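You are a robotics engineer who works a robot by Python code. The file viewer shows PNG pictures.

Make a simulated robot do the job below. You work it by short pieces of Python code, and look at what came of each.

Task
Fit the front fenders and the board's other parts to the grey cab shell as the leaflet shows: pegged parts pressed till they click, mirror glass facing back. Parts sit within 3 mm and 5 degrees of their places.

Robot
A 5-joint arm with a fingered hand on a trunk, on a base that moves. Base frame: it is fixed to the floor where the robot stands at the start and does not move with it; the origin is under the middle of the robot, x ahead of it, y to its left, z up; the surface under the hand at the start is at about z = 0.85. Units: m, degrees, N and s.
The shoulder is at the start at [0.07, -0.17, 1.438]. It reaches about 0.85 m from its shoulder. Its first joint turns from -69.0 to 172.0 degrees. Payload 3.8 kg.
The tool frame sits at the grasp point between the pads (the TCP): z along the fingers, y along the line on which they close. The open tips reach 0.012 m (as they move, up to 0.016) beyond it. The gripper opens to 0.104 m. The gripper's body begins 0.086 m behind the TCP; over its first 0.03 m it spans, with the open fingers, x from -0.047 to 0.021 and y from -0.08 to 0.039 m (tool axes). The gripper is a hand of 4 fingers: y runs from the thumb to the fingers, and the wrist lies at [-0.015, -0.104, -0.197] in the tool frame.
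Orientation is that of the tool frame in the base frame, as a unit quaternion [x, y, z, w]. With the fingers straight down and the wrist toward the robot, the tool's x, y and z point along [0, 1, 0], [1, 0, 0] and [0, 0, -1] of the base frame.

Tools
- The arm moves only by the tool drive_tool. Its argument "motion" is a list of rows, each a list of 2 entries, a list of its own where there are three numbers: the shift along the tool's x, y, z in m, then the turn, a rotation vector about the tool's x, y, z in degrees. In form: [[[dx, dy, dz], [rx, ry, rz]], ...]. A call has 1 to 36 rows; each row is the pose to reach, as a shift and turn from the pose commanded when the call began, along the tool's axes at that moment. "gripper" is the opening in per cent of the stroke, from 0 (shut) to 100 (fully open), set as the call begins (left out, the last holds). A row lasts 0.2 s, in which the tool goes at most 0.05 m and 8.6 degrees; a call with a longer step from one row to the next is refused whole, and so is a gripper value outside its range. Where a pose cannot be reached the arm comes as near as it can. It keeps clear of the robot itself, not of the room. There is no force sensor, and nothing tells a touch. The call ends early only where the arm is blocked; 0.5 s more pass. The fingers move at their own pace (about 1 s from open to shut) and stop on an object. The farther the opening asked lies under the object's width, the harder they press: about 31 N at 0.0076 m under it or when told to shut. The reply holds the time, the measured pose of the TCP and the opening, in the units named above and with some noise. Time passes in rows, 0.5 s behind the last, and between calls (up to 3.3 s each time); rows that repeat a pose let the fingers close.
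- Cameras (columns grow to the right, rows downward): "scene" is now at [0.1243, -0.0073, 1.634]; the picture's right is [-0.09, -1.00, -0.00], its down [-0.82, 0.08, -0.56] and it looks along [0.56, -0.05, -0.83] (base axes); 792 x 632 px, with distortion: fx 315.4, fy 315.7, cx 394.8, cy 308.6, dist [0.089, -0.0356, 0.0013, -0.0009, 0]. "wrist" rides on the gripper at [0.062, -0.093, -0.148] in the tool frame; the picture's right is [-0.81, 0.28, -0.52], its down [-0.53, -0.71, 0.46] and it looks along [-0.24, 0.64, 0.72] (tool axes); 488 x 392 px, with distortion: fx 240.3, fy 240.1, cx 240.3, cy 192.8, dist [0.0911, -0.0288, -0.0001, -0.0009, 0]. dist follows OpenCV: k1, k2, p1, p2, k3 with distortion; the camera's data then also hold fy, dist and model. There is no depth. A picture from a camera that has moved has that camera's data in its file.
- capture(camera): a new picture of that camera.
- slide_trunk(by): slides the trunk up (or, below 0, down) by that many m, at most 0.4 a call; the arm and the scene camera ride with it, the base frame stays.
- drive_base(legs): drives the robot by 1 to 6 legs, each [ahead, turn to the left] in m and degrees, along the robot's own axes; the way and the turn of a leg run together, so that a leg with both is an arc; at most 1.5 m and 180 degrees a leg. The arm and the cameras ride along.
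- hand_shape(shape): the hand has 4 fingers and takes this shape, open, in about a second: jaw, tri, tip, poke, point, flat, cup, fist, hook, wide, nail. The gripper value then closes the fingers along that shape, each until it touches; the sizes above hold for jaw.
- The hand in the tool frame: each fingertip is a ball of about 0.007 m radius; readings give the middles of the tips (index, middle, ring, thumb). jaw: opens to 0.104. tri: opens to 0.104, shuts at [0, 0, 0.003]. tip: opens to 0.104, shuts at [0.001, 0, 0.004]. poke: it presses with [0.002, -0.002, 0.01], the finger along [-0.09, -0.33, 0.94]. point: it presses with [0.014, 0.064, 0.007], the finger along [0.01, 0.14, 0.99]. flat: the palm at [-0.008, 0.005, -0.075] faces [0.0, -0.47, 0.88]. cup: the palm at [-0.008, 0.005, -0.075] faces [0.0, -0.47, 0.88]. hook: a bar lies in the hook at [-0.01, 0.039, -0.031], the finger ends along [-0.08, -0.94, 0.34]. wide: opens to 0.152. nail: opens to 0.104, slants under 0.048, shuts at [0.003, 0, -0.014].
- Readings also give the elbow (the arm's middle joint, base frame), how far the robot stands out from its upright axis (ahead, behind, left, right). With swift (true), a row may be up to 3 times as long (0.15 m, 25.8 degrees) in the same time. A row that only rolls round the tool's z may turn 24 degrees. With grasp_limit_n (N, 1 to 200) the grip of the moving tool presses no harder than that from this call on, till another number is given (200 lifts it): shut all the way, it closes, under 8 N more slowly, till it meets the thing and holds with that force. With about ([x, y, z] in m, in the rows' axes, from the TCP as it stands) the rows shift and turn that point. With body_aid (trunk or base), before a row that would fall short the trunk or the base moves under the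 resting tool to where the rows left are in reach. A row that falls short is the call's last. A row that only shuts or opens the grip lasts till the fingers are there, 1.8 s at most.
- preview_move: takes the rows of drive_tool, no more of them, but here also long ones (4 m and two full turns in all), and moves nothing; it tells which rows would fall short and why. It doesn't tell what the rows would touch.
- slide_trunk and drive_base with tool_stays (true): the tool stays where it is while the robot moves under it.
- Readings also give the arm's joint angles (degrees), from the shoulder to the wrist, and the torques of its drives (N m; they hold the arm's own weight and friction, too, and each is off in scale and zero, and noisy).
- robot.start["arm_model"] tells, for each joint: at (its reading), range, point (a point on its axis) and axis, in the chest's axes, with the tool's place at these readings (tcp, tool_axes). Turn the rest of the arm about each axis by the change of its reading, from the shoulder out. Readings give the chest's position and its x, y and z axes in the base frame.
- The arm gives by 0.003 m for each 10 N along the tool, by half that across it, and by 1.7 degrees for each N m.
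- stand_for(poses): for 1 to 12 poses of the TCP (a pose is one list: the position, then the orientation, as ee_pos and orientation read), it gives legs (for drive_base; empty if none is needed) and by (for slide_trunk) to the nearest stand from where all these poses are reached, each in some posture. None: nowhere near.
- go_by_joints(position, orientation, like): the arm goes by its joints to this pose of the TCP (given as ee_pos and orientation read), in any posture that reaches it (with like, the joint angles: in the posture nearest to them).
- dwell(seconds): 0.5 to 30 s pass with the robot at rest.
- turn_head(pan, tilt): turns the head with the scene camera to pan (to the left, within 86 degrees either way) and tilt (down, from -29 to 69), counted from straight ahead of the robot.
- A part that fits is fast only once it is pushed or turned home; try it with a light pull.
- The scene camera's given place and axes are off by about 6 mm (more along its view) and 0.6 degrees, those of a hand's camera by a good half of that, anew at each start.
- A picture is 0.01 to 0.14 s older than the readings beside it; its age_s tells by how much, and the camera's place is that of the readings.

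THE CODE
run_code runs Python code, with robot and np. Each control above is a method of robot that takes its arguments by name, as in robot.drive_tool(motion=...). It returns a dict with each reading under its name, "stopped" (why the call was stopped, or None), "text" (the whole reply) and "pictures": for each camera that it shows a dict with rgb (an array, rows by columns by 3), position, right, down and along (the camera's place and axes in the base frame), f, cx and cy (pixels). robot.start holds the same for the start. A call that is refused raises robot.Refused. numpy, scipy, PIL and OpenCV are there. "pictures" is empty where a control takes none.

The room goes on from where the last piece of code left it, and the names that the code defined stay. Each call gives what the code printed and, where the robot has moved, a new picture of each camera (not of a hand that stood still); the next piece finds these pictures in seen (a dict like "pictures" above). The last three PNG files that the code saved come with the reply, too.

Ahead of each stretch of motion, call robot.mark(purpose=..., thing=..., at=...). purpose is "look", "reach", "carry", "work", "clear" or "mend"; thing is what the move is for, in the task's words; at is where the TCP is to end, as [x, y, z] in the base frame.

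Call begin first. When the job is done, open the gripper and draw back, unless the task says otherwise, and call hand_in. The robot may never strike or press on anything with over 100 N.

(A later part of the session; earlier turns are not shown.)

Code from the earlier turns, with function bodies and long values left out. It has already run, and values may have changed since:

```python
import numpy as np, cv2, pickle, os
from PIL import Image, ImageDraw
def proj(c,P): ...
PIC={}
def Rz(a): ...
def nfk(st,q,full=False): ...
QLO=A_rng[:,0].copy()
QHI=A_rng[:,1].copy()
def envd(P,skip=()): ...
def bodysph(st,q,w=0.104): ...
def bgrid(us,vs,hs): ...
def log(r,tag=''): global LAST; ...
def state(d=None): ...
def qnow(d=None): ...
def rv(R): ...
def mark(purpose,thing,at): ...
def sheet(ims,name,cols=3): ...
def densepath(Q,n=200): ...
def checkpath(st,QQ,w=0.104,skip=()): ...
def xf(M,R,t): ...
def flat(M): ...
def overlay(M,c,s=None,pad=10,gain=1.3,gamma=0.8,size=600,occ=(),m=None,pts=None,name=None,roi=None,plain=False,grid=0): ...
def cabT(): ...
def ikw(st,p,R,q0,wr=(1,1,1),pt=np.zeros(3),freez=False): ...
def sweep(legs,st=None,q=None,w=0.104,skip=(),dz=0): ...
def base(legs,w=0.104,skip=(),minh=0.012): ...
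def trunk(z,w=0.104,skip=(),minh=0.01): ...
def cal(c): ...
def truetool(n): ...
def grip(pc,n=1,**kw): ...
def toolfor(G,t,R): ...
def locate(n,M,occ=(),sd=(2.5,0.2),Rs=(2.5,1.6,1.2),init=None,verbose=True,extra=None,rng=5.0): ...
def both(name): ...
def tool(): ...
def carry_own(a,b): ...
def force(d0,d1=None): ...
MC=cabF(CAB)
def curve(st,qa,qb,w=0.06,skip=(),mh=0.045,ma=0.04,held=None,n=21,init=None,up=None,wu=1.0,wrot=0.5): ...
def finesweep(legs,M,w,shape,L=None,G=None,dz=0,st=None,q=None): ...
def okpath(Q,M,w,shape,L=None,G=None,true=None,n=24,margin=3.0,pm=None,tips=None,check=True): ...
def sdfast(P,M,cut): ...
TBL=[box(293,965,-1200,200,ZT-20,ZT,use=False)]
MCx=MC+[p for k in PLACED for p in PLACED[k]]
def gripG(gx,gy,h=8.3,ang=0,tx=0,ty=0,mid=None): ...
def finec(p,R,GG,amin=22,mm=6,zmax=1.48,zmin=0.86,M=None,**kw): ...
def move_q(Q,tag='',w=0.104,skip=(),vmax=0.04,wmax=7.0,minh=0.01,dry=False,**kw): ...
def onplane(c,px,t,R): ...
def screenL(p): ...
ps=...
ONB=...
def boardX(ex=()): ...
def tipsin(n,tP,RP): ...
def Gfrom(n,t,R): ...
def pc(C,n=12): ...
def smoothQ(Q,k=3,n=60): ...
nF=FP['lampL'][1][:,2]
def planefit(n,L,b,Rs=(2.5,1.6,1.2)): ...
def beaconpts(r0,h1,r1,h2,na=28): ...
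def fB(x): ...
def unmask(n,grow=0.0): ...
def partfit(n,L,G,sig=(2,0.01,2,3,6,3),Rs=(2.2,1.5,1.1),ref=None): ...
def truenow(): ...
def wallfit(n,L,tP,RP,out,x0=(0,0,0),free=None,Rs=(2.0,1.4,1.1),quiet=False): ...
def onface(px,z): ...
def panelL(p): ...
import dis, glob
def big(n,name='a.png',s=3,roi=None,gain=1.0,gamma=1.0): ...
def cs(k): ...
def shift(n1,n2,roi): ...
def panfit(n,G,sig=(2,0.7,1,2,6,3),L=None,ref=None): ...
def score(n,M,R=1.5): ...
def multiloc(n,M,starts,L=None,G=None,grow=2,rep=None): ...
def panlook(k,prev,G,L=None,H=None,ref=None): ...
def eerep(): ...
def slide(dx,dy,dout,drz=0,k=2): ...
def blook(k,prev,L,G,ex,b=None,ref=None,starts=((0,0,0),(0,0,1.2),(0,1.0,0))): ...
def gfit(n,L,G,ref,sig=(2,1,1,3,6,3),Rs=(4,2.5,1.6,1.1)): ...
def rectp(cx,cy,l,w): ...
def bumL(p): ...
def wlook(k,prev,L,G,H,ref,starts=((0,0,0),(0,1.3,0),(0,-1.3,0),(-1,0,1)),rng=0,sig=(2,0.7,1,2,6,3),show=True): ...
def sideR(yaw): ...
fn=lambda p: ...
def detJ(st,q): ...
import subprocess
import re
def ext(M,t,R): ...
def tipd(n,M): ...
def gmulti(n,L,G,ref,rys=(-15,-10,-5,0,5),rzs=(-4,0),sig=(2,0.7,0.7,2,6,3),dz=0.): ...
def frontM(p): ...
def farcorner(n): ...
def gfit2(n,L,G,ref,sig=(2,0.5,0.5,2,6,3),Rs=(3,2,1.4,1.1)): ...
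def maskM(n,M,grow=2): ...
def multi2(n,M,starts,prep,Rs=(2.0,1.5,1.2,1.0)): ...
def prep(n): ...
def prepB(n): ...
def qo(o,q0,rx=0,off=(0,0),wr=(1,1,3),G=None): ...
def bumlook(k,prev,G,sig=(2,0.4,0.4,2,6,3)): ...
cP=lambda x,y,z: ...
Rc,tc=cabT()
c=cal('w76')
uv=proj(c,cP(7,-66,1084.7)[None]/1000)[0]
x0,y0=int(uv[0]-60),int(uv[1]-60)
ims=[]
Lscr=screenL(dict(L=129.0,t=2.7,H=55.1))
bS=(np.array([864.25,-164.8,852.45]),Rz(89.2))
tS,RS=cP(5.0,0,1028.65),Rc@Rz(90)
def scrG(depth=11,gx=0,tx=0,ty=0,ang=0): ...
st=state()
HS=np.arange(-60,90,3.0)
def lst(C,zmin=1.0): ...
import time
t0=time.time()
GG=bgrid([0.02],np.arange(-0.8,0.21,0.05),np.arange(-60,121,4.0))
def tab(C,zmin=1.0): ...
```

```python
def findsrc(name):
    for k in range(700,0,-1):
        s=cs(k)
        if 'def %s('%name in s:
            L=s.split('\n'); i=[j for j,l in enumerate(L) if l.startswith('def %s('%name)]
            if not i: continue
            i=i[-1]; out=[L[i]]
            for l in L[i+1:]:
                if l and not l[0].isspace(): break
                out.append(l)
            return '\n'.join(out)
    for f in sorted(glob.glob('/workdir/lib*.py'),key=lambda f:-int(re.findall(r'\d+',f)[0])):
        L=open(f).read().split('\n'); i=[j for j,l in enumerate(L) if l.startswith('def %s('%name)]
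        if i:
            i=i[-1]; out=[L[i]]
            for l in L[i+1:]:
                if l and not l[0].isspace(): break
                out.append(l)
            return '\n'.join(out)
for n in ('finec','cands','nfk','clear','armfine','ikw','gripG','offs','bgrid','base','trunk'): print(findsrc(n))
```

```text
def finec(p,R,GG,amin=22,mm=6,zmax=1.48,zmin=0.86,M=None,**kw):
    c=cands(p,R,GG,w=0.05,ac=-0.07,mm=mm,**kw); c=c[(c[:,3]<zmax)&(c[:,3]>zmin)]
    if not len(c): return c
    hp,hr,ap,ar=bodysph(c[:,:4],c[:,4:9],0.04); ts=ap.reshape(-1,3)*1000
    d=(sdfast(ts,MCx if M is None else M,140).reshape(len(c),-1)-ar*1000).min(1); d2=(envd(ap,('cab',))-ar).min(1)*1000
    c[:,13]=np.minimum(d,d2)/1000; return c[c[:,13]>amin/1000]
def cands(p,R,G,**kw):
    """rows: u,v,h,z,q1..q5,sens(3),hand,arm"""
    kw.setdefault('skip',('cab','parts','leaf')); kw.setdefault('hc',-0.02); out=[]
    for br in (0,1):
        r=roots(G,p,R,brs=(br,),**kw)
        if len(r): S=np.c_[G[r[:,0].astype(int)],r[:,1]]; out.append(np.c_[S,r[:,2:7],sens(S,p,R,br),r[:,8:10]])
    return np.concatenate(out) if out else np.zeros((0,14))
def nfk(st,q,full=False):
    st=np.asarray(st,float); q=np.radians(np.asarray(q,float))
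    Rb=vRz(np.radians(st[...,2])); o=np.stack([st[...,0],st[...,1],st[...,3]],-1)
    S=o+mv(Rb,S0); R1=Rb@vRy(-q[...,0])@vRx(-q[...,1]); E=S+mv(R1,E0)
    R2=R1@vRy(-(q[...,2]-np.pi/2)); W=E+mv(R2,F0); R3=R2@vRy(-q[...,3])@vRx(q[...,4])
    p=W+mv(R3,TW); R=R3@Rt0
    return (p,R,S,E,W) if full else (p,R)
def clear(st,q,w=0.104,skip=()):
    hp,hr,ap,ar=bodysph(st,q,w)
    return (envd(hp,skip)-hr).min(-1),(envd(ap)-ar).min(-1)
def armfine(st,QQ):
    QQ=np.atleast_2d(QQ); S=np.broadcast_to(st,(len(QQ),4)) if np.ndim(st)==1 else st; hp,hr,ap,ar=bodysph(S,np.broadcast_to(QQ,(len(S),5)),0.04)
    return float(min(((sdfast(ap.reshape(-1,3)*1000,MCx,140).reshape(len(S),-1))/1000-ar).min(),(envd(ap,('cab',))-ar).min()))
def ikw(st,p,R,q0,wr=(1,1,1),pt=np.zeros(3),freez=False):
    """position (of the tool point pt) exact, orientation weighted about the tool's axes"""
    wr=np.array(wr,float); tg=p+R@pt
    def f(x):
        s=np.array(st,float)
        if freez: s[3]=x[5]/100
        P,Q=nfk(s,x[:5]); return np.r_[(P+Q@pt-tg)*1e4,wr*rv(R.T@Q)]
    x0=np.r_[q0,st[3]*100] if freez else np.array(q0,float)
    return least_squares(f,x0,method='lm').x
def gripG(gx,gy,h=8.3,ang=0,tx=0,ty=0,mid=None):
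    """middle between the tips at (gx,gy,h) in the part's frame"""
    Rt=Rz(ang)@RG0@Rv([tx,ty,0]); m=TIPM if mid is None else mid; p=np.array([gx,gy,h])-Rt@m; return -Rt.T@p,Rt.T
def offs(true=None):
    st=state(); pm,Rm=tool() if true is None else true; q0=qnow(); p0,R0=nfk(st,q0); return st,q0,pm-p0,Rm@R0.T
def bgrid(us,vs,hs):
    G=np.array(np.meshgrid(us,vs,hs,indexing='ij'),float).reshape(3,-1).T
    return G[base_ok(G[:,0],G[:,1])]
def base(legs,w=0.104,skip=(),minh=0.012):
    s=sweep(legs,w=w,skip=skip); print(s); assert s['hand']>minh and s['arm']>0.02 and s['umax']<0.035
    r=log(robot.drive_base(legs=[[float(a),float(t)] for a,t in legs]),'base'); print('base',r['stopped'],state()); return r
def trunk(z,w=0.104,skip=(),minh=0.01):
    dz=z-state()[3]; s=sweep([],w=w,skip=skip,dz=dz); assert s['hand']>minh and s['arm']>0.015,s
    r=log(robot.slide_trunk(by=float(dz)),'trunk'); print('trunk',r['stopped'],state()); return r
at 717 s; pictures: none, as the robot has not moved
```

```python
print(findsrc('checkpath')); print(findsrc('selfc') or '')
SEEDS=np.array([[20,10,70,-60,0],[-30,55,60,0,-110],[-30,55,60,-20,100],[30,40,40,-60,60],[60,20,40,-90,0],[30,50,60,60,60],[0,90,70,-40,120],[50,70,40,-80,100],[40,60,60,60,-120]],float)
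def solveax(ST,p,R,ax,pt=np.zeros(3),seeds=SEEDS,it=22):
    ax=np.array(ax,float); S=np.repeat(ST,len(seeds),0); q=np.tile(seeds,(len(ST),1)); tg=p+R@pt; d=R@ax
    def res(q): P,Q=nfk(S,q); return np.c_[(P+Q@pt-tg),0.25*(Q@ax-d)]
    for i in range(it):
        e=res(q); J=np.stack([(res(q+0.01*np.eye(5)[k])-e)/np.radians(0.01) for k in range(5)],-1)
        lam=0.002*0.5**i+1e-7; dq=-np.degrees(np.linalg.solve(J.transpose(0,2,1)@J+lam*np.eye(5),(J.transpose(0,2,1)@e[...,None]))[...,0])
        q=q+dq*np.minimum(1,25/np.abs(dq).max(1,keepdims=True).clip(1e-9)); q[:,4]=(q[:,4]+180)%360-180; q[:,2]=np.abs(q[:,2])
    e=np.linalg.norm(res(q),axis=1); ok=(e<3e-4)&((np.minimum(q-QLO,QHI-q)).min(1)>6)
    S,q=S[ok],q[ok]; _,iu=np.unique(np.c_[S.round(3),(q/4).round()],axis=0,return_index=True); S,q=S[iu],q[iu]
    if not len(S): return np.zeros((0,12))
    Q=nfk(S,q)[1]; from scipy.spatial.transform import Rotation as Ro; a=np.degrees(Ro.from_matrix(R.T@Q).as_rotvec())@ax
    hp,hr,ap,ar=bodysph(S,q,0.03); d1=(sdfast(ap.reshape(-1,3)*1000,MCx,140).reshape(len(S),-1)/1000-ar).min(1); d2=(envd(ap,('cab',))-ar).min(1); dh=(envd(hp,('cab','parts','table'))-hr).min(1)
    return np.c_[S,q,a,np.minimum(d1,d2),dh]
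def grid4(us,vs,hs,zs):
    G=bgrid(us,vs,hs); return np.c_[np.repeat(G,len(zs),0),np.tile(zs,len(G))]
t0=time.time(); p,R=toolfor(scrG(),*bS)
CS=solveax(grid4([0.02],np.arange(-0.6,0.11,0.1),np.arange(0,101,10.),np.arange(1.05,1.48,0.05)),p,R,[0,1,0]); print(len(CS),time.time()-t0)
c=CS[(abs(CS[:,9])<25)&(CS[:,6]>22)&(CS[:,10]>0.03)&(CS[:,11]>0.015)]
for v in np.unique(c[:,1].round(2)): print('v',v,' '.join('h%d/%.2f/%+d(q3 %d)'%(x[2],x[3],x[9],x[6]) for x in c[abs(c[:,1]-v)<0.01][::2][:14]))
```

```text
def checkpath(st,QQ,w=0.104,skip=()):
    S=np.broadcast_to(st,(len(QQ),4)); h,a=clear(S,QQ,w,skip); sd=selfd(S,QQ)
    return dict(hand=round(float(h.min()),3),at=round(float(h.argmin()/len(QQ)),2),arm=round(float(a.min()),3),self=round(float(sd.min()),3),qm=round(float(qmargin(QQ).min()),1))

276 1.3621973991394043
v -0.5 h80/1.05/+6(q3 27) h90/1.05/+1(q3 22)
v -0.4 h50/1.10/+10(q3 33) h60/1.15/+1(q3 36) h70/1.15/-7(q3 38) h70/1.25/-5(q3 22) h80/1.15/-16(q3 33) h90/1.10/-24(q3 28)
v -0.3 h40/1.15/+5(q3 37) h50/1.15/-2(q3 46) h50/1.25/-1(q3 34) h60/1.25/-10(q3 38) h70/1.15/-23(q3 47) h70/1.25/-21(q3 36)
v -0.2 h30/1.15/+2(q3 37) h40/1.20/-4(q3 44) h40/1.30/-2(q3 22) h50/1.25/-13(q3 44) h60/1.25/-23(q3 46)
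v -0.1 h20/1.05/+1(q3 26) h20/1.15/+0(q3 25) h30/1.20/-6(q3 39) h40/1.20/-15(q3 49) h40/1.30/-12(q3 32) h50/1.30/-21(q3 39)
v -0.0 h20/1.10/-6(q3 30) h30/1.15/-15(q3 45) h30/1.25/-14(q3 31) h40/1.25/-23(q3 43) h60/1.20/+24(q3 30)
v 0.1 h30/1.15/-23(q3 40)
at 717 s; pictures: none, as the robot has not moved
```

```python
def down(yaw): 
    y=Rz(yaw)[:,0]; z=np.array([0,0,-1.]); return np.c_[np.cross(y,z),y,z]   # tool y (thumb->fingers) along yaw
TASK={'scr pick':([864,-165,900],[-0.8]),'scr place':(cP(5,0,1076),[-0.6]),
 'm1 pick':([518.4,32.4,890],[-65,115]),'m2 pick':([732.9,-162.6,890],[-67.4,112.6]),
 'mL place':(cP(7.6,90.5,1074),[-0.6,179.4]),'mR place':(cP(7.6,-90.5,1074),[-0.6,179.4]),
 'roof pick':([747.5,-269.4,872],[9.5,99.5,-80.5,189.5]),'roof place':(cP(67,0,1103),[-0.6,89.4,-90.6,179.4]),
 'horn pick':([865,-340,860],[0,90,-90]),'horn place':(cP(123,0,1098),[-0.6,89.4,-90.6,179.4])}
VS=[0.02,-0.1,-0.2,-0.3,-0.4,-0.5]; GS4=grid4([0.02],VS,np.arange(-60,121,5.),np.arange(1.05,1.481,0.043))
SOL={}
for k,(p,yaws) in TASK.items():
    for y in yaws:
        c=solveax(GS4,np.array(p,float)/1000,down(y),[0,1,0],it=16); SOL[k,y]=c
        c=c[(abs(c[:,9])<6)&(c[:,6]>24)&(c[:,10]>0.025)&(c[:,11]>0.015)]
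        s=''
        for v in VS:
            d=c[abs(c[:,1]-v)<0.01]
            if len(d):
                hs=np.unique(d[:,2]); br=np.split(hs,np.where(np.diff(hs)>11)[0]+1)
                s+=' | %.1f:'%v+','.join('%d..%d(z%.2f-%.2f)'%(b[0],b[-1],d[np.isin(d[:,2],b),3].min(),d[np.isin(d[:,2],b),3].max()) for b in br)
        print(k,y,s)
```

```text
scr pick -0.8  | -0.1:20..30(z1.05-1.26),100..100(z1.05-1.05) | -0.2:25..40(z1.14-1.26) | -0.3:40..55(z1.14-1.26) | -0.4:55..65(z1.14-1.22) | -0.5:80..85(z1.05-1.09)
scr place -0.6  | 0.0:-20..5(z1.22-1.48) | -0.1:-20..-20(z1.31-1.31) | -0.2:-15..-15(z1.35-1.35) | -0.3:-30..-30(z1.39-1.48),-5..-5(z1.39-1.39),10..10(z1.48-1.48) | -0.4:-15..0(z1.39-1.48) | -0.5:10..10(z1.48-1.48)
m1 pick -65  | 0.0:60..65(z1.44-1.48) | -0.2:80..80(z1.48-1.48) | -0.3:85..85(z1.44-1.44) | -0.5:105..105(z1.31-1.31)
m1 pick 115  | 0.0:30..35(z1.05-1.18),110..110(z1.48-1.48) | -0.1:45..55(z1.09-1.26),100..115(z1.48-1.48) | -0.2:55..60(z1.05-1.18),80..80(z1.35-1.35),95..120(z1.44-1.48) | -0.3:65..120(z1.05-1.48) | -0.4:75..120(z1.05-1.44) | -0.5:85..120(z1.05-1.35)
m2 pick -67.4  | 0.0:35..45(z1.26-1.44) | -0.1:45..55(z1.26-1.44) | -0.2:60..65(z1.39-1.44) | -0.3:65..70(z1.31-1.39) | -0.4:75..80(z1.26-1.35) | -0.5:90..95(z1.18-1.26)
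m2 pick 112.6  | 0.0:45..45(z1.05-1.05) | -0.1:45..60(z1.05-1.22) | -0.2:50..85(z1.05-1.26) | -0.3:60..90(z1.05-1.26) | -0.4:70..95(z1.05-1.26) | -0.5:80..95(z1.05-1.18)
mL place -0.6  | 0.0:-20..-15(z1.26-1.35),0..0(z1.48-1.48) | -0.1:-15..-5(z1.35-1.44) | -0.2:-30..-30(z1.39-1.44),-5..-5(z1.39-1.39),10..10(z1.48-1.48) | -0.3:-20..-5(z1.39-1.48),20..20(z1.48-1.48) | -0.4:10..15(z1.48-1.48)
mL place 179.4 
mR place -0.6  | 0.0:-15..15(z1.09-1.44) | -0.1:-20..-5(z1.22-1.44) | -0.2:-20..-20(z1.31-1.31) | -0.3:-10..-10(z1.39-1.39) | -0.4:-30..-25(z1.39-1.48),10..10(z1.48-1.48) | -0.5:-15..5(z1.39-1.48)
mR place 179.4 
roof pick 9.5  | 0.0:15..25(z1.09-1.18),40..50(z1.26-1.31) | -0.1:-15..-5(z1.09-1.26),25..25(z1.18-1.18),60..70(z1.35-1.39) | -0.2:-10..15(z1.14-1.39),65..90(z1.35-1.44) | -0.3:10..35(z1.22-1.44),85..105(z1.39-1.44) | -0.4:35..60(z1.39-1.48) | -0.5:60..65(z1.44-1.44)
roof pick 99.5  | -0.1:45..60(z1.05-1.18) | -0.2:45..70(z1.05-1.22) | -0.3:50..85(z1.05-1.26) | -0.4:60..90(z1.14-1.26) | -0.5:75..95(z1.18-1.26)
roof pick -80.5  | 0.0:35..40(z1.22-1.39) | -0.1:40..50(z1.22-1.39) | -0.2:50..55(z1.26-1.39) | -0.3:60..60(z1.31-1.35) | -0.4:70..70(z1.31-1.35) | -0.5:80..80(z1.22-1.26)
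roof pick 189.5 
roof place -0.6  | 0.0:-15..10(z1.05-1.48) | -0.1:-15..-5(z1.31-1.44) | -0.2:-5..-5(z1.44-1.44) | -0.3:-30..-25(z1.39-1.48),0..0(z1.44-1.44) | -0.4:-15..10(z1.39-1.48) | -0.5:10..25(z1.44-1.48)
roof place 89.4  | -0.1:0..5(z1.14-1.35) | -0.2:0..5(z1.09-1.39) | -0.3:0..10(z1.18-1.44) | -0.4:10..20(z1.35-1.48) | -0.5:15..20(z1.22-1.39)
roof place -90.6  | 0.0:-5..-5(z1.35-1.48) | -0.1:0..0(z1.48-1.48)
roof place 179.4 
horn pick 0  | -0.2:20..20(z1.09-1.09) | -0.3:30..30(z1.18-1.22) | -0.4:45..45(z1.26-1.26)
horn pick 90 
horn pick -90 
horn place -0.6  | 0.0:-10..35(z1.05-1.48) | -0.1:-10..10(z1.26-1.48) | -0.2:0..0(z1.44-1.44) | -0.3:-25..-20(z1.31-1.48),5..5(z1.44-1.44) | -0.4:-15..0(z1.35-1.48) | -0.5:5..20(z1.39-1.48)
horn place 89.4  | -0.1:10..15(z1.22-1.31) | -0.2:5..15(z1.09-1.39) | -0.3:10..20(z1.05-1.48) | -0.4:15..25(z1.35-1.48) | -0.5:20..25(z1.18-1.39)
horn place -90.6  | 0.0:0..5(z1.26-1.48),45..50(z1.05-1.05) | -0.1:5..5(z1.44-1.48)
horn place 179.4
at 717 s; pictures: none, as the robot has not moved
```

```python
sh={}
for n,c in PIC.items():
    if n[0]=='w': sh.setdefault(c['read']['shape'],[]).append((n,round(c['read']['gripper_width']*1000)))
for k,v in sh.items():
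    if k!='nail': print(k,v)
```

```text
jaw [('w0', 104), ('w1', 104), ('w2', 104), ('w3', 104), ('w4', 9), ('w5', 10), ('w6', 10)]
tip [('w7', 99), ('w8', 99), ('w9', 43), ('w10', 43), ('w11', 14), ('w12', 14), ('w13', 14), ('w14', 14), ('w15', 14), ('w16', 14), ('w17', 14), ('w18', 13), ('w19', 11), ('w20', 11), ('w21', 12), ('w22', 14), ('w23a', 11), ('w23b', 12), ('w24', 14), ('w25', 16), ('w26', 16), ('w27', 31), ('w28', 31), ('w29', 39), ('w30', 39), ('w31', 27), ('w32', 22), ('w33', 22), ('w34', 21), ('w35', 21), ('w36', 21), ('w37', 21), ('w38', 20), ('w39', 21), ('w40', 21), ('w41', 23), ('w42', 24), ('w43', 24), ('w44', 42), ('w45', 42), ('w46', 15), ('w47', 14), ('w48', 14), ('w49', 14), ('w50', 14), ('w51', 14), ('w52', 14), ('w53', 14), ('w54', 17), ('w55', 26), ('w60', 94), ('w61', 92), ('w62', 92), ('w63', 44), ('w64', 45), ('w65', 45), ('w66', 31), ('w67', 28), ('w68', 29), ('w69', 30), ('w70', 17), ('w71', 17), ('w72', 0), ('w73', 0), ('w74', 0), ('w75', 41), ('w76', 41), ('w77', 30), ('w78', 38), ('w79', 39), ('w80', 30), ('w81', 30), ('w82', 29), ('w83', 29), ('w84', 29), ('w85', 29), ('w86', 29), ('w87', 31), ('w88', 32), ('w89', 32), ('w90', 28), ('w91', 28), ('w92', 8), ('w93', 6), ('w94', 6), ('w95', 3), ('w96', 2), ('w97', 37), ('w98', 37), ('w99', 44), ('w100', 33), ('w101', 33), ('w102', 33), ('w103', 33), ('w104', 33), ('w105', 33), ('w106', 33), ('w107', 0), ('w108', 0), ('w109', 0), ('w110', 43), ('w110b', 43), ('w111', 43), ('w112', 34), ('w113', 34)]
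tri [('w56', 98), ('w57', 47), ('w58', 47), ('w59', 0), ('w114', 98), ('w115', 27), ('w116', 28), ('w117', 6), ('w118', 0)]
at 717 s; pictures: none, as the robot has not moved
```

```python
def preview_in(n,L,G,Mextra=None,tRP=None,s=1.6,roi=(60,100,400,392)):
    c=cal(n); p,R=truetool(n); t,Rp=p*1000+R@G[0],R@G[1]; M=xf(L,Rp,t)
    im=big(n,None,s=s,roi=roi,gain=1.4); d=ImageDraw.Draw(im)
    def wire(M,col):
        F=flat(M); uv=(proj(c,F[0]/1000)-roi[:2])*s
        for m in M:
            V=flat([m])[0]; u=(proj(c,V/1000)-roi[:2])*s; h=cv2.convexHull(u.astype(np.float32))[:,0]; d.line([tuple(x) for x in h]+[tuple(h[0])],fill=col)
    wire(M,(0,255,0))
    if Mextra is not None:
        R2=Rp@tRP[1].T; wire(xf(Mextra,R2,t-R2@tRP[0]),(255,0,255))
    return im
PILL=[MC[1],MC[7]]
ims=[]
for n in ('w117','w95'):
    for gx,ty in ((0,-12),(20,-12),(30,-12),(0,12)):
        ims.append(preview_in(n,Lscr,scrG(gx=gx,ty=ty),PILL,(tS+[0,0,60],RS),s=1.35))
sheet(ims,'/workdir/a.png',4); print(PIC['w117']['read']['fingertips'],PIC['w118']['read']['fingertips'],PIC['w59']['read']['fingertips'])
```

```text
[[0.0091, 0.0078, 0.0042], [-0.0091, 0.0084, 0.0037], [-0.0247, -0.0055, -0.0626], [-0.002, -0.0158, 0.0033]] [[0.0089, 0.0041, 0.0043], [-0.0073, 0.0043, 0.0045], [-0.0253, -0.007, -0.0578], [0.0003, -0.008, 0.0025]] [[0.0095, 0.0033, 0.0041], [-0.0089, 0.004, 0.0039], [-0.0248, -0.0079, -0.0558], [0.0003, -0.0068, 0.0034]]
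at 717 s; pictures: a.png
```

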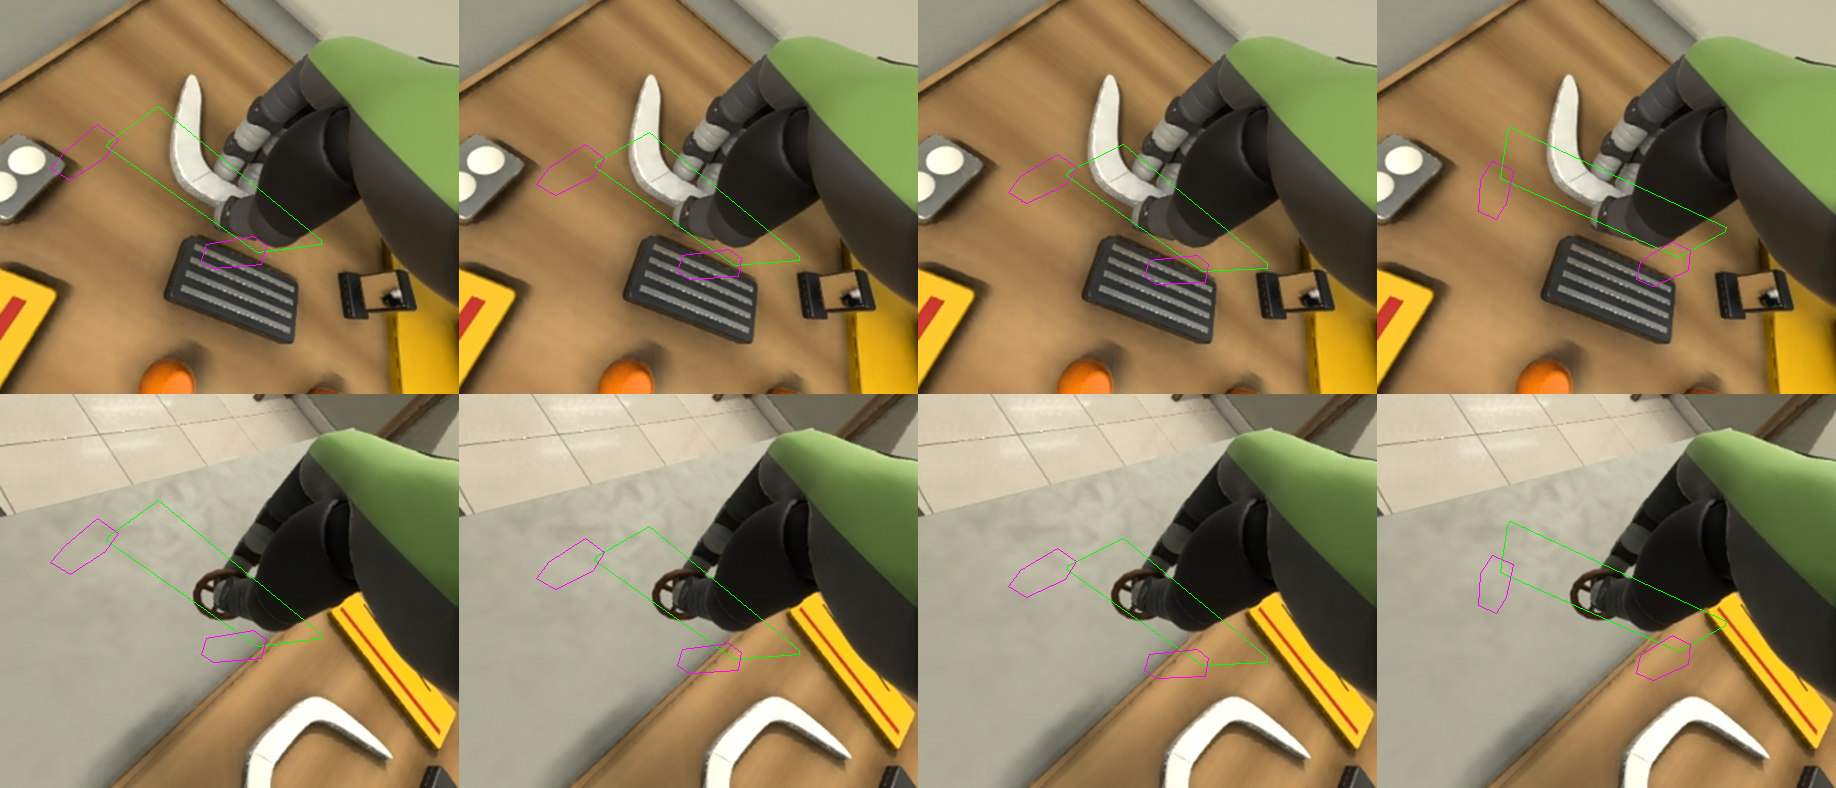

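```python
st=state()
def scrG(depth=12,gx=10,tx=0,ty=0,ang=0): return gripG(gx,0,h=55.1-depth,ang=ang,tx=tx,ty=ty,mid=np.array([0,-1.0,3.8]))
p,R=toolfor(scrG(),*bS); ptS=np.array([0,-1,3.8])/1000
c=solveax(grid4([st[0]],[st[1]],np.arange(20,37,2.),np.arange(1.14,1.31,0.03)),p,R,[0,1,0],pt=ptS); c=c[(c[:,9]<5)&(c[:,9]>-25)]
for h in np.unique(c[:,2]): print('h',h,' '.join('%.2f/%+.1f(q3 %d,%d)'%(x[3],x[9],x[6],x[10]*1000) for x in c[c[:,2]==h]))
for ty in (-9,-12,-15):
    p2,R2=toolfor(scrG(ty=ty),tS,RS); C=finec(p2,R2,bgrid([st[0]],[st[1]],np.arange(-22,4,3.)),hc=-0.06); print(ty); pc(C)
```

```text
h 20.0 1.14/-8.1(q3 31,62) 1.17/-8.2(q3 28,70) 1.20/-7.9(q3 21,70)
h 22.0 1.14/-9.7(q3 35,50) 1.17/-9.8(q3 32,70) 1.20/-9.6(q3 28,70) 1.23/-8.7(q3 18,70)
h 24.0 1.14/-11.3(q3 39,41) 1.17/-11.4(q3 36,61) 1.20/-11.3(q3 32,70) 1.23/-10.7(q3 26,70)
h 26.0 1.14/-12.9(q3 42,34) 1.17/-13.1(q3 40,53) 1.20/-12.9(q3 36,70) 1.23/-12.4(q3 31,70) 1.26/-11.3(q3 20,70)
h 28.0 1.14/-14.6(q3 44,27) 1.17/-14.8(q3 42,46) 1.20/-14.6(q3 39,69) 1.23/-14.1(q3 34,70) 1.26/-13.2(q3 27,70)
h 30.0 1.14/-16.4(q3 47,21) 1.17/-16.6(q3 45,41) 1.20/-16.4(q3 42,63) 1.23/-15.9(q3 37,70) 1.26/-15.0(q3 31,70) 1.29/-13.1(q3 17,70)
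h 32.0 1.14/-18.3(q3 49,17) 1.17/-18.4(q3 47,36) 1.20/-18.2(q3 44,58) 1.23/-17.7(q3 40,70) 1.26/-16.8(q3 34,70) 1.29/-15.2(q3 24,70)
h 34.0 1.14/-20.3(q3 51,13) 1.17/-20.4(q3 49,32) 1.20/-20.1(q3 46,53) 1.23/-19.5(q3 42,70) 1.26/-18.6(q3 36,70) 1.29/-17.1(q3 28,70)
h 36.0 1.14/-22.3(q3 52,9) 1.17/-22.4(q3 50,29) 1.20/-22.1(q3 48,50) 1.23/-21.4(q3 44,70) 1.26/-20.4(q3 39,70) 1.29/-19.0(q3 31,70)
-9
  u 0.02 v 0.02 h -22 z 1.291 q [-46. 138.  86.  13. 116.] sens [-1.3  0.6  0.9] arm 0.070
  u 0.02 v 0.02 h -19 z 1.331 q [-48. 133.  86.   9. 113.] sens [-1.4  0.7  1.3] arm 0.070
  u 0.02 v 0.02 h -16 z 1.363 q [-50. 127.  86.   7. 110.] sens [-1.6  0.7  1.6] arm 0.070
  u 0.02 v 0.02 h -13 z 1.390 q [-52. 122.  86.   5. 106.] sens [-1.8  0.8  2. ] arm 0.070
  u 0.02 v 0.02 h -10 z 1.414 q [-53. 116.  85.   3. 103.] sens [-2.1  1.   2.6] arm 0.070
  u 0.02 v 0.02 h  -7 z 1.436 q [-53. 111.  84.   3. 100.] sens [-2.6  1.2  3.3] arm 0.070
  u 0.02 v 0.02 h  -4 z 1.456 q [-54. 106.  82.   2.  97.] sens [-3.4  1.6  4.5] arm 0.070
-12
  u 0.02 v 0.02 h -22 z 1.306 q [-47. 139.  88.   8. 115.] sens [-1.2  0.5  1. ] arm 0.070
  u 0.02 v 0.02 h -19 z 1.342 q [-50. 133.  88.   4. 112.] sens [-1.3  0.6  1.3] arm 0.070
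  u 0.02 v 0.02 h -16 z 1.371 q [-51. 128.  88.   2. 108.] sens [-1.4  0.6  1.6] arm 0.070
  u 0.02 v 0.02 h -13 z 1.396 q [-53. 122.  88.  -0. 105.] sens [-1.6  0.7  2. ] arm 0.070
  u 0.02 v 0.02 h -10 z 1.419 q [-53. 117.  87.  -1. 102.] sens [-1.9  0.8  2.5] arm 0.070
  u 0.02 v 0.02 h  -7 z 1.439 q [-54. 111.  86.  -2.  99.] sens [-2.3  1.   3.2] arm 0.070
  u 0.02 v 0.02 h  -4 z 1.459 q [-54. 106.  84.  -2.  96.] sens [-3.1  1.3  4.3] arm 0.070
-15
  u 0.02 v 0.02 h -22 z 1.319 q [-49. 140.  90.   3. 114.] sens [-1.   0.5  1. ] arm 0.070
  u 0.02 v 0.02 h -19 z 1.351 q [-51. 134.  90.  -1. 110.] sens [-1.1  0.5  1.3] arm 0.070
  u 0.02 v 0.02 h -16 z 1.378 q [-52. 128.  90.  -3. 107.] sens [-1.2  0.6  1.6] arm 0.070
  u 0.02 v 0.02 h -13 z 1.401 q [-53. 123.  90.  -5. 104.] sens [-1.4  0.6  1.9] arm 0.070
  u 0.02 v 0.02 h -10 z 1.422 q [-54. 117.  89.  -6. 101.] sens [-1.6  0.7  2.4] arm 0.070
  u 0.02 v 0.02 h  -7 z 1.442 q [-54. 112.  88.  -7.  98.] sens [-2.   0.8  3. ] arm 0.070
  u 0.02 v 0.02 h  -4 z 1.460 q [-54. 106.  87.  -7.  94.] sens [-2.8  1.1  4.1] arm 0.070
at 717 s; pictures: none, as the robot has not moved
```

```python
def scan(p,R,hs,zs=np.arange(1.12,1.481,0.04),ax=[0,1,0],pt=np.zeros(3),uv=None,amax=30,arm=0.03):
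    u,v=(state()[:2] if uv is None else uv); c=solveax(grid4([u],[v],hs,zs),p,R,ax,pt=pt,it=18); c=c[(abs(c[:,9])<amax)&(c[:,6]>22)&(c[:,10]>arm)&(c[:,11]>0.015)]
    for h in np.unique(c[:,2]):
        d=c[c[:,2]==h]; out=[]
        while len(d):
            near=np.abs(d[:,[5,8]]-d[0,[5,8]]).max(1)<35; e=d[near]; d=d[~near]; e=e[np.argsort(e[:,3])]
            out.append('q%s z%.2f..%.2f a%+.0f..%+.0f'%(e[len(e)//2,4:9].round().astype(int).tolist(),e[0,3],e[-1,3],e[0,9],e[-1,9]))
        print(' h',h,' | '.join(out))
    return c
print('pick'); c1=scan(p,R,np.arange(24,66,5.),pt=ptS)
p2,R2=toolfor(scrG(),tS,RS); print('place'); c2=scan(p2,R2,np.arange(-16,66,5.),pt=ptS)
```

```text
pick
 h 24.0 q[62, 27, 33, -61, 1] z1.12..1.24 a-11..-10
 h 29.0 q[56, 32, 41, -65, 3] z1.16..1.24 a-16..-15
 h 34.0 q[50, 37, 41, -62, 6] z1.20..1.28 a-20..-18
 h 39.0 q[-59, 120, 46, 30, 162] z1.12..1.12 a+17..+17 | q[44, 41, 37, -56, 10] z1.20..1.32 a-25..-19
 h 44.0 q[-60, 113, 46, 27, 158] z1.12..1.16 a+23..+16 | q[38, 46, 41, -58, 13] z1.24..1.32 a-29..-24
 h 49.0 q[-54, 103, 41, 33, 155] z1.16..1.16 a+22..+22 | q[34, 48, 32, -50, 17] z1.32..1.32 a-29..-29
 h 54.0 q[-57, 97, 40, 30, 152] z1.16..1.20 a+28..+18
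 h 59.0 q[-52, 89, 31, 38, 149] z1.20..1.20 a+23..+23
 h 64.0 q[-59, 86, 32, 30, 148] z1.24..1.24 a+13..+13
place
 h -16.0 q[-41, 127, 68, 45, 123] z1.12..1.36 a+16..-8
 h -11.0 q[-43, 117, 64, 49, 121] z1.12..1.40 a+25..-6
 h -6.0 q[-48, 108, 64, 42, 114] z1.24..1.44 a+29..-7
 h -1.0 q[-49, 100, 61, 43, 110] z1.32..1.44 a+28..+7
 h 4.0 q[-51, 93, 57, 42, 106] z1.36..1.48 a+29..+4
 h 9.0 q[-50, 87, 47, 53, 107] z1.40..1.48 a+27..+12
 h 14.0 q[-49, 82, 37, 62, 108] z1.40..1.48 a+29..+17
 h 19.0 q[-50, 75, 34, 59, 102] z1.44..1.48 a+25..+19
 h 24.0 q[-49, 70, 24, 66, 102] z1.48..1.48 a+20..+20
at 717 s; pictures: none, as the robot has not moved
```

```python
st=state(); stP=st.copy(); stP[2]=26.0; stP[3]=1.225
GS_=scrG(ty=-12.5); pG,RG=toolfor(GS_,*bS); qG=ikw(stP,pG,RG,np.array([60,29,33,-61,1.]),(1,0.01,1),ptS); print(qG,rv(RG.T@nfk(stP,qG)[1]))
stH=stP.copy(); stH[3]=st[3]; pH,RH=nfk(stH,qG)
qmid=ikw(stH,pH+[-0.2,-0.03,-0.02],RH,qG+[-30,0,50,-20,0],(1,1,1)); print(qmid,nfk(st,qmid)[0],nfk(stH,qmid)[0])
p0,R0=tool(); q1=ikw(st,p0+nF*0.03,R0,qnow())
Q=smoothQ([q1]+curve(st,q1,qmid,w=0.03,mh=0.04),1.2); P=np.array([nfk(st,q)[0] for q in Q]); print((P[::6]*1000).round(0))
okpath(Q,MCx+TBL+boardX(),24,'nail',true=truetool('w273'),margin=3,check=False)
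move_q(Q,'x',w=0.03,skip=('cab',),dry=True,wmax=8)
legs=[[0,24]]; print(sweep(legs,q=qmid,w=0.104),finesweep(legs,MCx+boardX(),104,'tri',q=qmid))
Q2=densepath([qmid,qG],20); print(checkpath(stH,Q2,0.03))
```

```text
[ 59.6726  28.3509  32.2229 -58.3991   2.2202] [ 0.     -0.0438  0.    ]
[ 10.9707  38.3376 105.5491 -90.2976  26.6651] [ 0.5294 -0.4255  1.0195] [ 0.6654 -0.184   1.0195]
[[ 405. -591.  925.]
 [ 366. -530.  945.]
 [ 366. -449.  966.]
 [ 425. -399.  981.]
 [ 490. -375. 1001.]
 [ 535. -365. 1019.]
 [ 554. -363. 1019.]
 [ 551. -370.  999.]
 [ 541. -389.  983.]
 [ 535. -413.  997.]]
room {'index': (3.7, 0.0), 'middle': (11.3, 0.0), 'ring': (16.9, 0.0), 'thumb': (1.8, 0.0)} qm 17.6
[26, 4] rows {'hand': 0.023, 'at': 0.01, 'arm': 0.07, 'self': 0.18, 'qm': 17.4} every row is in reach
fine sweep {'hand': 49.2}
{'hand': 0.0, 'arm': 0.131, 'umax': 0.024, 'end': array([ 0.0236,  0.0184, 26.2338,  1.3652])} 49.2
{'hand': 0.05, 'at': 0.95, 'arm': 0.147, 'self': 0.181, 'qm': 24.7}
at 717 s; pictures: scene, wrist
```

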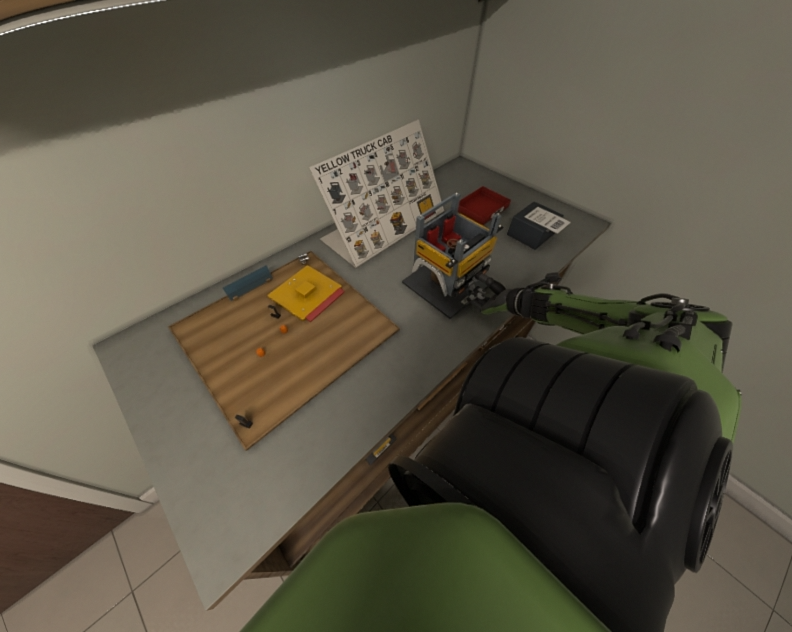

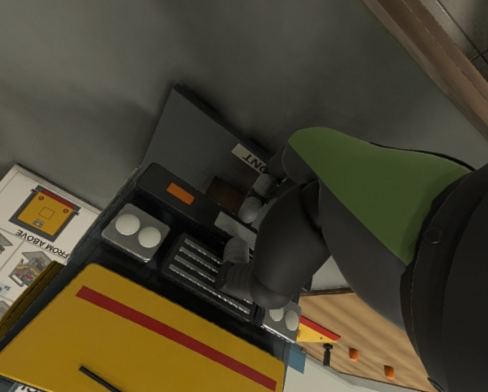

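```python
qmid=ikw(stH,pH+[-0.27,0.05,-0.02],RH,qmid,(1,1,1)); print(qmid,nfk(st,qmid)[0],nfk(stH,qmid)[0])
Q=smoothQ([q1]+curve(st,q1,qmid,w=0.03,mh=0.04),1.2); P=np.array([nfk(st,q)[0] for q in Q]); print((P[::6]*1000).round(0))
okpath(Q,MCx+TBL+boardX(),22,'nail',true=truetool('w273'),margin=1.5)
s=sweep(legs,q=qmid,w=0.104); print(s); assert s['hand']>0.02
mark('clear','bumper',nfk(st,qmid)[0])
r=move_q(Q,'clear of cab',w=0.03,skip=('cab',),wmax=8,gripper=21,grasp_limit_n=200); assert not r['stopped']
mark('reach','windscreen',pG)
r=log(robot.hand_shape(shape='tri'),'tri')
r=base([[0,(26.0-state()[2])/0.99]],w=0.104)
both('274'); print(state())
```

```text
[   7.4358   29.7899  120.4554 -100.1343   26.6328] [ 0.4976 -0.3241  1.0195] [ 0.5954 -0.104   1.0195]
[[ 404. -591.  925.]
 [ 363. -553.  939.]
 [ 353. -483.  932.]
 [ 368. -414.  916.]
 [ 389. -360.  920.]
 [ 406. -323.  941.]
 [ 418. -308.  967.]
 [ 432. -314.  982.]
 [ 456. -329.  987.]
 [ 482. -333. 1001.]]
room {'index': (2.9, 0.0), 'middle': (11.3, 0.0), 'ring': (16.9, 0.0), 'thumb': (1.8, 0.0)} qm 10.7
{'hand': 0.077, 'arm': 0.156, 'umax': 0.024, 'end': array([ 0.0236,  0.0184, 26.2338,  1.3652])}
[26, 4] rows {'hand': 0.023, 'at': 0.01, 'arm': 0.07, 'self': 0.139, 'qm': 10.6} every row is in reach
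t 725.3 stop None | st [0.0237 0.0186 2.2157 1.3664] q [   7.4   29.8  120.2 -100.1   26.5] 
  tcp [ 0.4969 -0.3243  1.0178] y [ 0.9005 -0.4346  0.0128] z [-0.0997 -0.235  -0.9669] w 0.0224 nail
{'hand': 0.077, 'arm': 0.157, 'umax': 0.024, 'end': array([ 0.0239,  0.0187, 26.2402,  1.3664])}
base None [ 0.0237  0.0182 25.8724  1.3664]
[ 0.0237  0.0182 25.8724  1.3664]
at 728 s; pictures: scene, wrist
```

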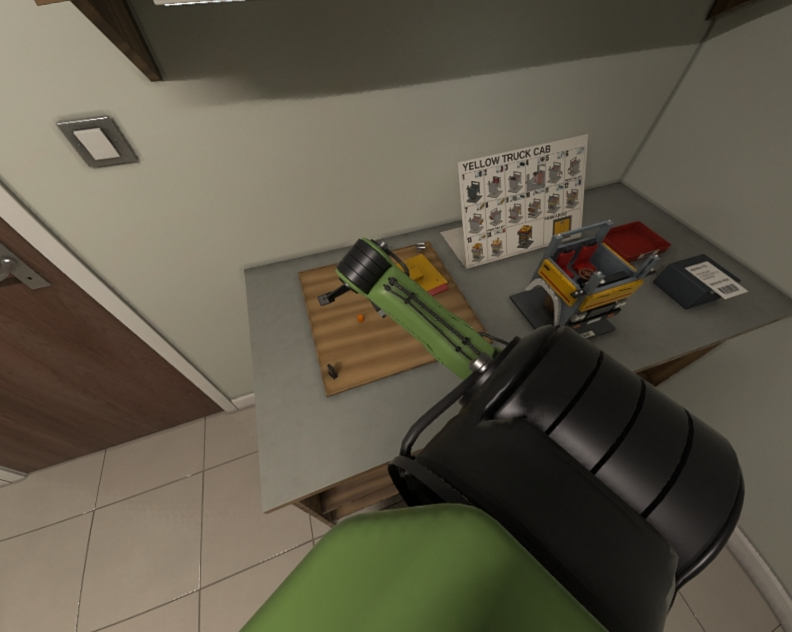

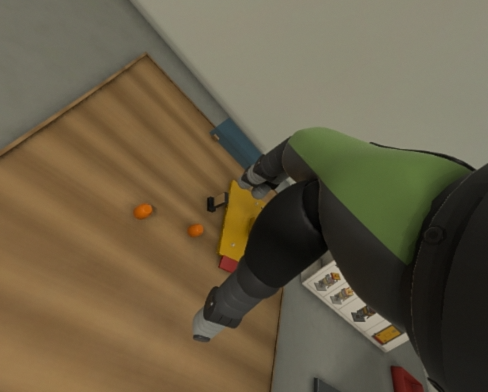

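```python
st=state(); stP=st.copy(); stP[3]=1.225
qG=ikw(stP,pG,RG,qG,(1,0.01,1),ptS); print(qG,rv(RG.T@nfk(stP,qG)[1]))
Q=densepath([qnow(),qG],30); P=np.array([nfk(st,q)[0] for q in Q]); print((P[::6]*1000).round(0))
r=move_q(list(Q),'over windscreen',w=0.1,gripper=24,vmax=0.045); assert not r['stopped']
assert finesweep([],boardX(),26,'tri',dz=1.225+0.032-state()[3])>8
r=trunk(1.225+0.032,w=0.026,skip=('parts',))
both('275'); n_='w275'; locate(n_,boardX(),rng=6); unmask(n_); multiloc(n_,boardX(),[(0,0,0),(0,1.2,0),(1.2,0,0),(-1.2,0,0),(0,0,1.5)])
bL=planefit(n_,Lscr,bS); print(LAST['fingertips'])
overlay(boardX(),n_,size=1200,gain=1.3,roi=(0,0,488,392),name='/workdir/a.png')
```

```text
[ 59.7795  28.1973  32.108  -58.3444   2.2082] [-0.      0.0643 -0.    ]
[[ 595. -108. 1020.]
 [ 677. -119. 1018.]
 [ 747. -132. 1020.]
 [ 803. -145. 1026.]
 [ 843. -153. 1033.]]
[8] rows {'hand': 0.024, 'at': 0.99, 'arm': 0.07, 'self': 0.14, 'qm': 14.8} every row is in reach
t 730.8 stop None | st [ 0.024   0.0186 25.8319  1.3664] q [ 59.7  28.1  32.3 -58.5   2.2] 
  tcp [ 0.8657 -0.1527  1.0379] y [ 0.9999 -0.0134 -0.0047] z [-0.0075 -0.214  -0.9768] w 0.0245 tri
fine sweep {'hand': 19.5}
trunk None [ 0.0236  0.0192 25.8319  1.2549]
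w275 n 309 mad 0.22 true-cam [ 0.1 -1.5 -1.1] [-0.03 -0.08  0.01] true-ee [ 0.4 -0.7 -2.6] true-fk [ 0.1 -1.5 -1.1]
w275 (0, 0, 0) score 266 n 437 mad 0.22 true-fk [ 0.2 -1.5 -1.1] [ 0.   -0.03 -0.05]
w275 (0, 1.2, 0) score 266 n 435 mad 0.22 true-fk [ 0.2 -1.5 -1.1] [ 0.   -0.02 -0.06]
w275 (1.2, 0, 0) score 266 n 439 mad 0.23 true-fk [ 0.2 -1.5 -1.1] [-0.    0.   -0.06]
w275 (-1.2, 0, 0) score 267 n 438 mad 0.22 true-fk [ 0.2 -1.5 -1.1] [ 0.01 -0.05 -0.05]
w275 (0, 0, 1.5) score 266 n 436 mad 0.22 true-fk [ 0.2 -1.5 -1.1] [ 0.01 -0.03 -0.05]
u=-0.08(0.06) v=0.13(0.07) yaw=0.31(0.09)
   w275:n236/0.25
[ 864.2 -164.7  852.4] [[18.6, -20.5, 69.4], [12.4, 19.5, 72.4]]
[[0.0073, 0.02, 0.004], [-0.009, 0.0199, 0.0041], [-0.0257, -0.0058, -0.0561], [0.0004, -0.02, 0.0025]]
at 733 s; pictures: scene, wrist, a.png
```

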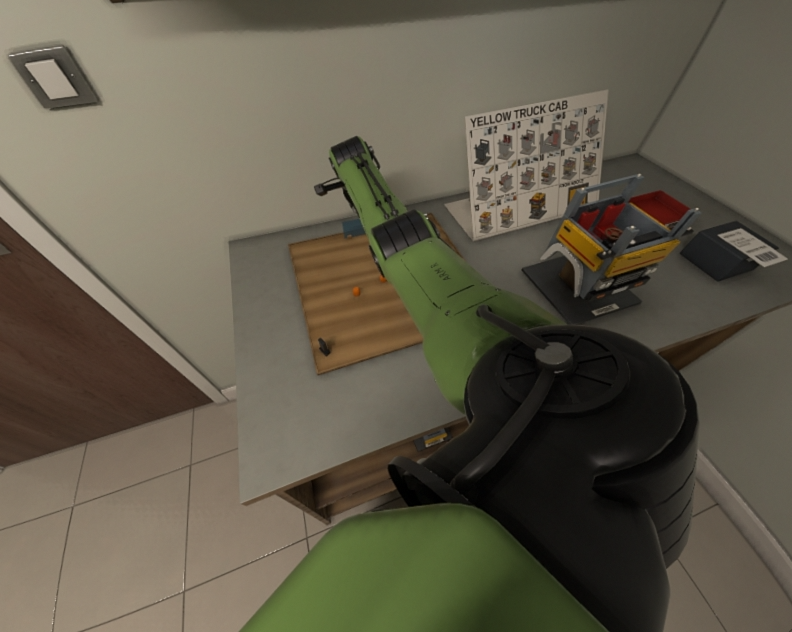

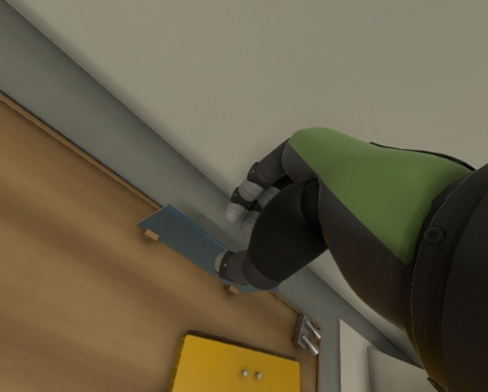

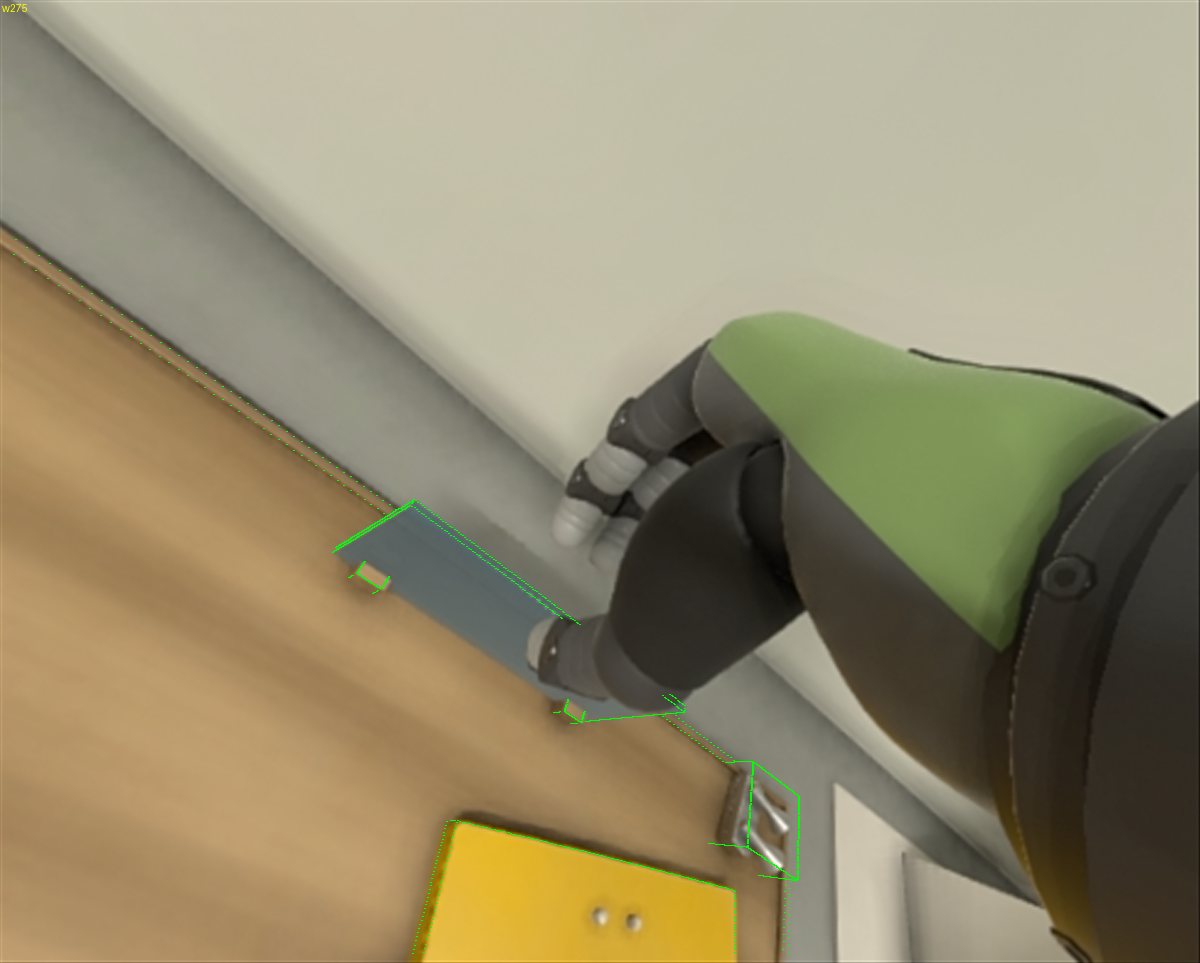

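```python
r=trunk(state()[3]-0.028,w=0.026,skip=('parts',)); d_free=LAST
both('276'); n_='w276'; PIC[n_]['own']=carry_own('w275',n_); unmask(n_); multiloc(n_,boardX(),[(0,0,0)]); bL=planefit(n_,Lscr,bL); T=tipsin(n_,*bL)[1]
assert abs(T[0][1]+T[1][1])<5 and 36<T[1][2]<48
r=grip(0,1,grasp_limit_n=10); print(force(d_free))
both('277'); n_='w277'; PIC[n_]['own']=carry_own('w276',n_); unmask(n_); multiloc(n_,boardX(('screen',)),[(0,0,0)]); bL2=planefit(n_,Lscr,bL); G0=Gfrom(n_,*bL2); print(G0[0].round(1),rv(G0[1]@GS_[1].T).round(1),GS_[0].round(1))
overlay(xf(Lscr,bL2[1],bL2[0]),n_,size=1000,gain=1.5,roi=(110,140,330,330),name='/workdir/a.png')
```

```text
trunk None [ 0.0236  0.0188 25.8319  1.2279]
w276 (0, 0, 0) score 265 n 448 mad 0.23 true-fk [-0.3 -0.9 -1.4] [ 0.11  0.02 -0.07]
u=0.11(0.06) v=-0.01(0.07) yaw=0.11(0.07)
   w276:n226/0.28
[ 864.3 -164.7  852.4] [[18.7, -19.5, 40.9], [12.6, 20.5, 43.9]]
grip None 0.0 [[0.0084, 0.0058, 0.0043], [-0.0086, 0.0063, 0.0041], [-0.0252, -0.0072, -0.0598], [-0.0006, -0.0079, 0.0026]]
[-1.1 -0.4  1.5]
w277 (0, 0, 0) score 151 n 192 mad 0.15 true-fk [-0.3 -1.3 -2.7] [ 0.01  0.01 -0.04]
u=-0.43(0.05) v=-0.53(0.07) yaw=-0.30(0.07)
   w277:n229/0.30
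[ 863.9 -165.2  852.4] [[20.1, -6.3, 39.2], [11.8, 7.4, 42.9]]
[-1.1 -0.3 47.5] [-0.2 -0.1 -0.1] [-0.4 -1.  48. ]
at 735 s; pictures: scene, wrist, a.png
```

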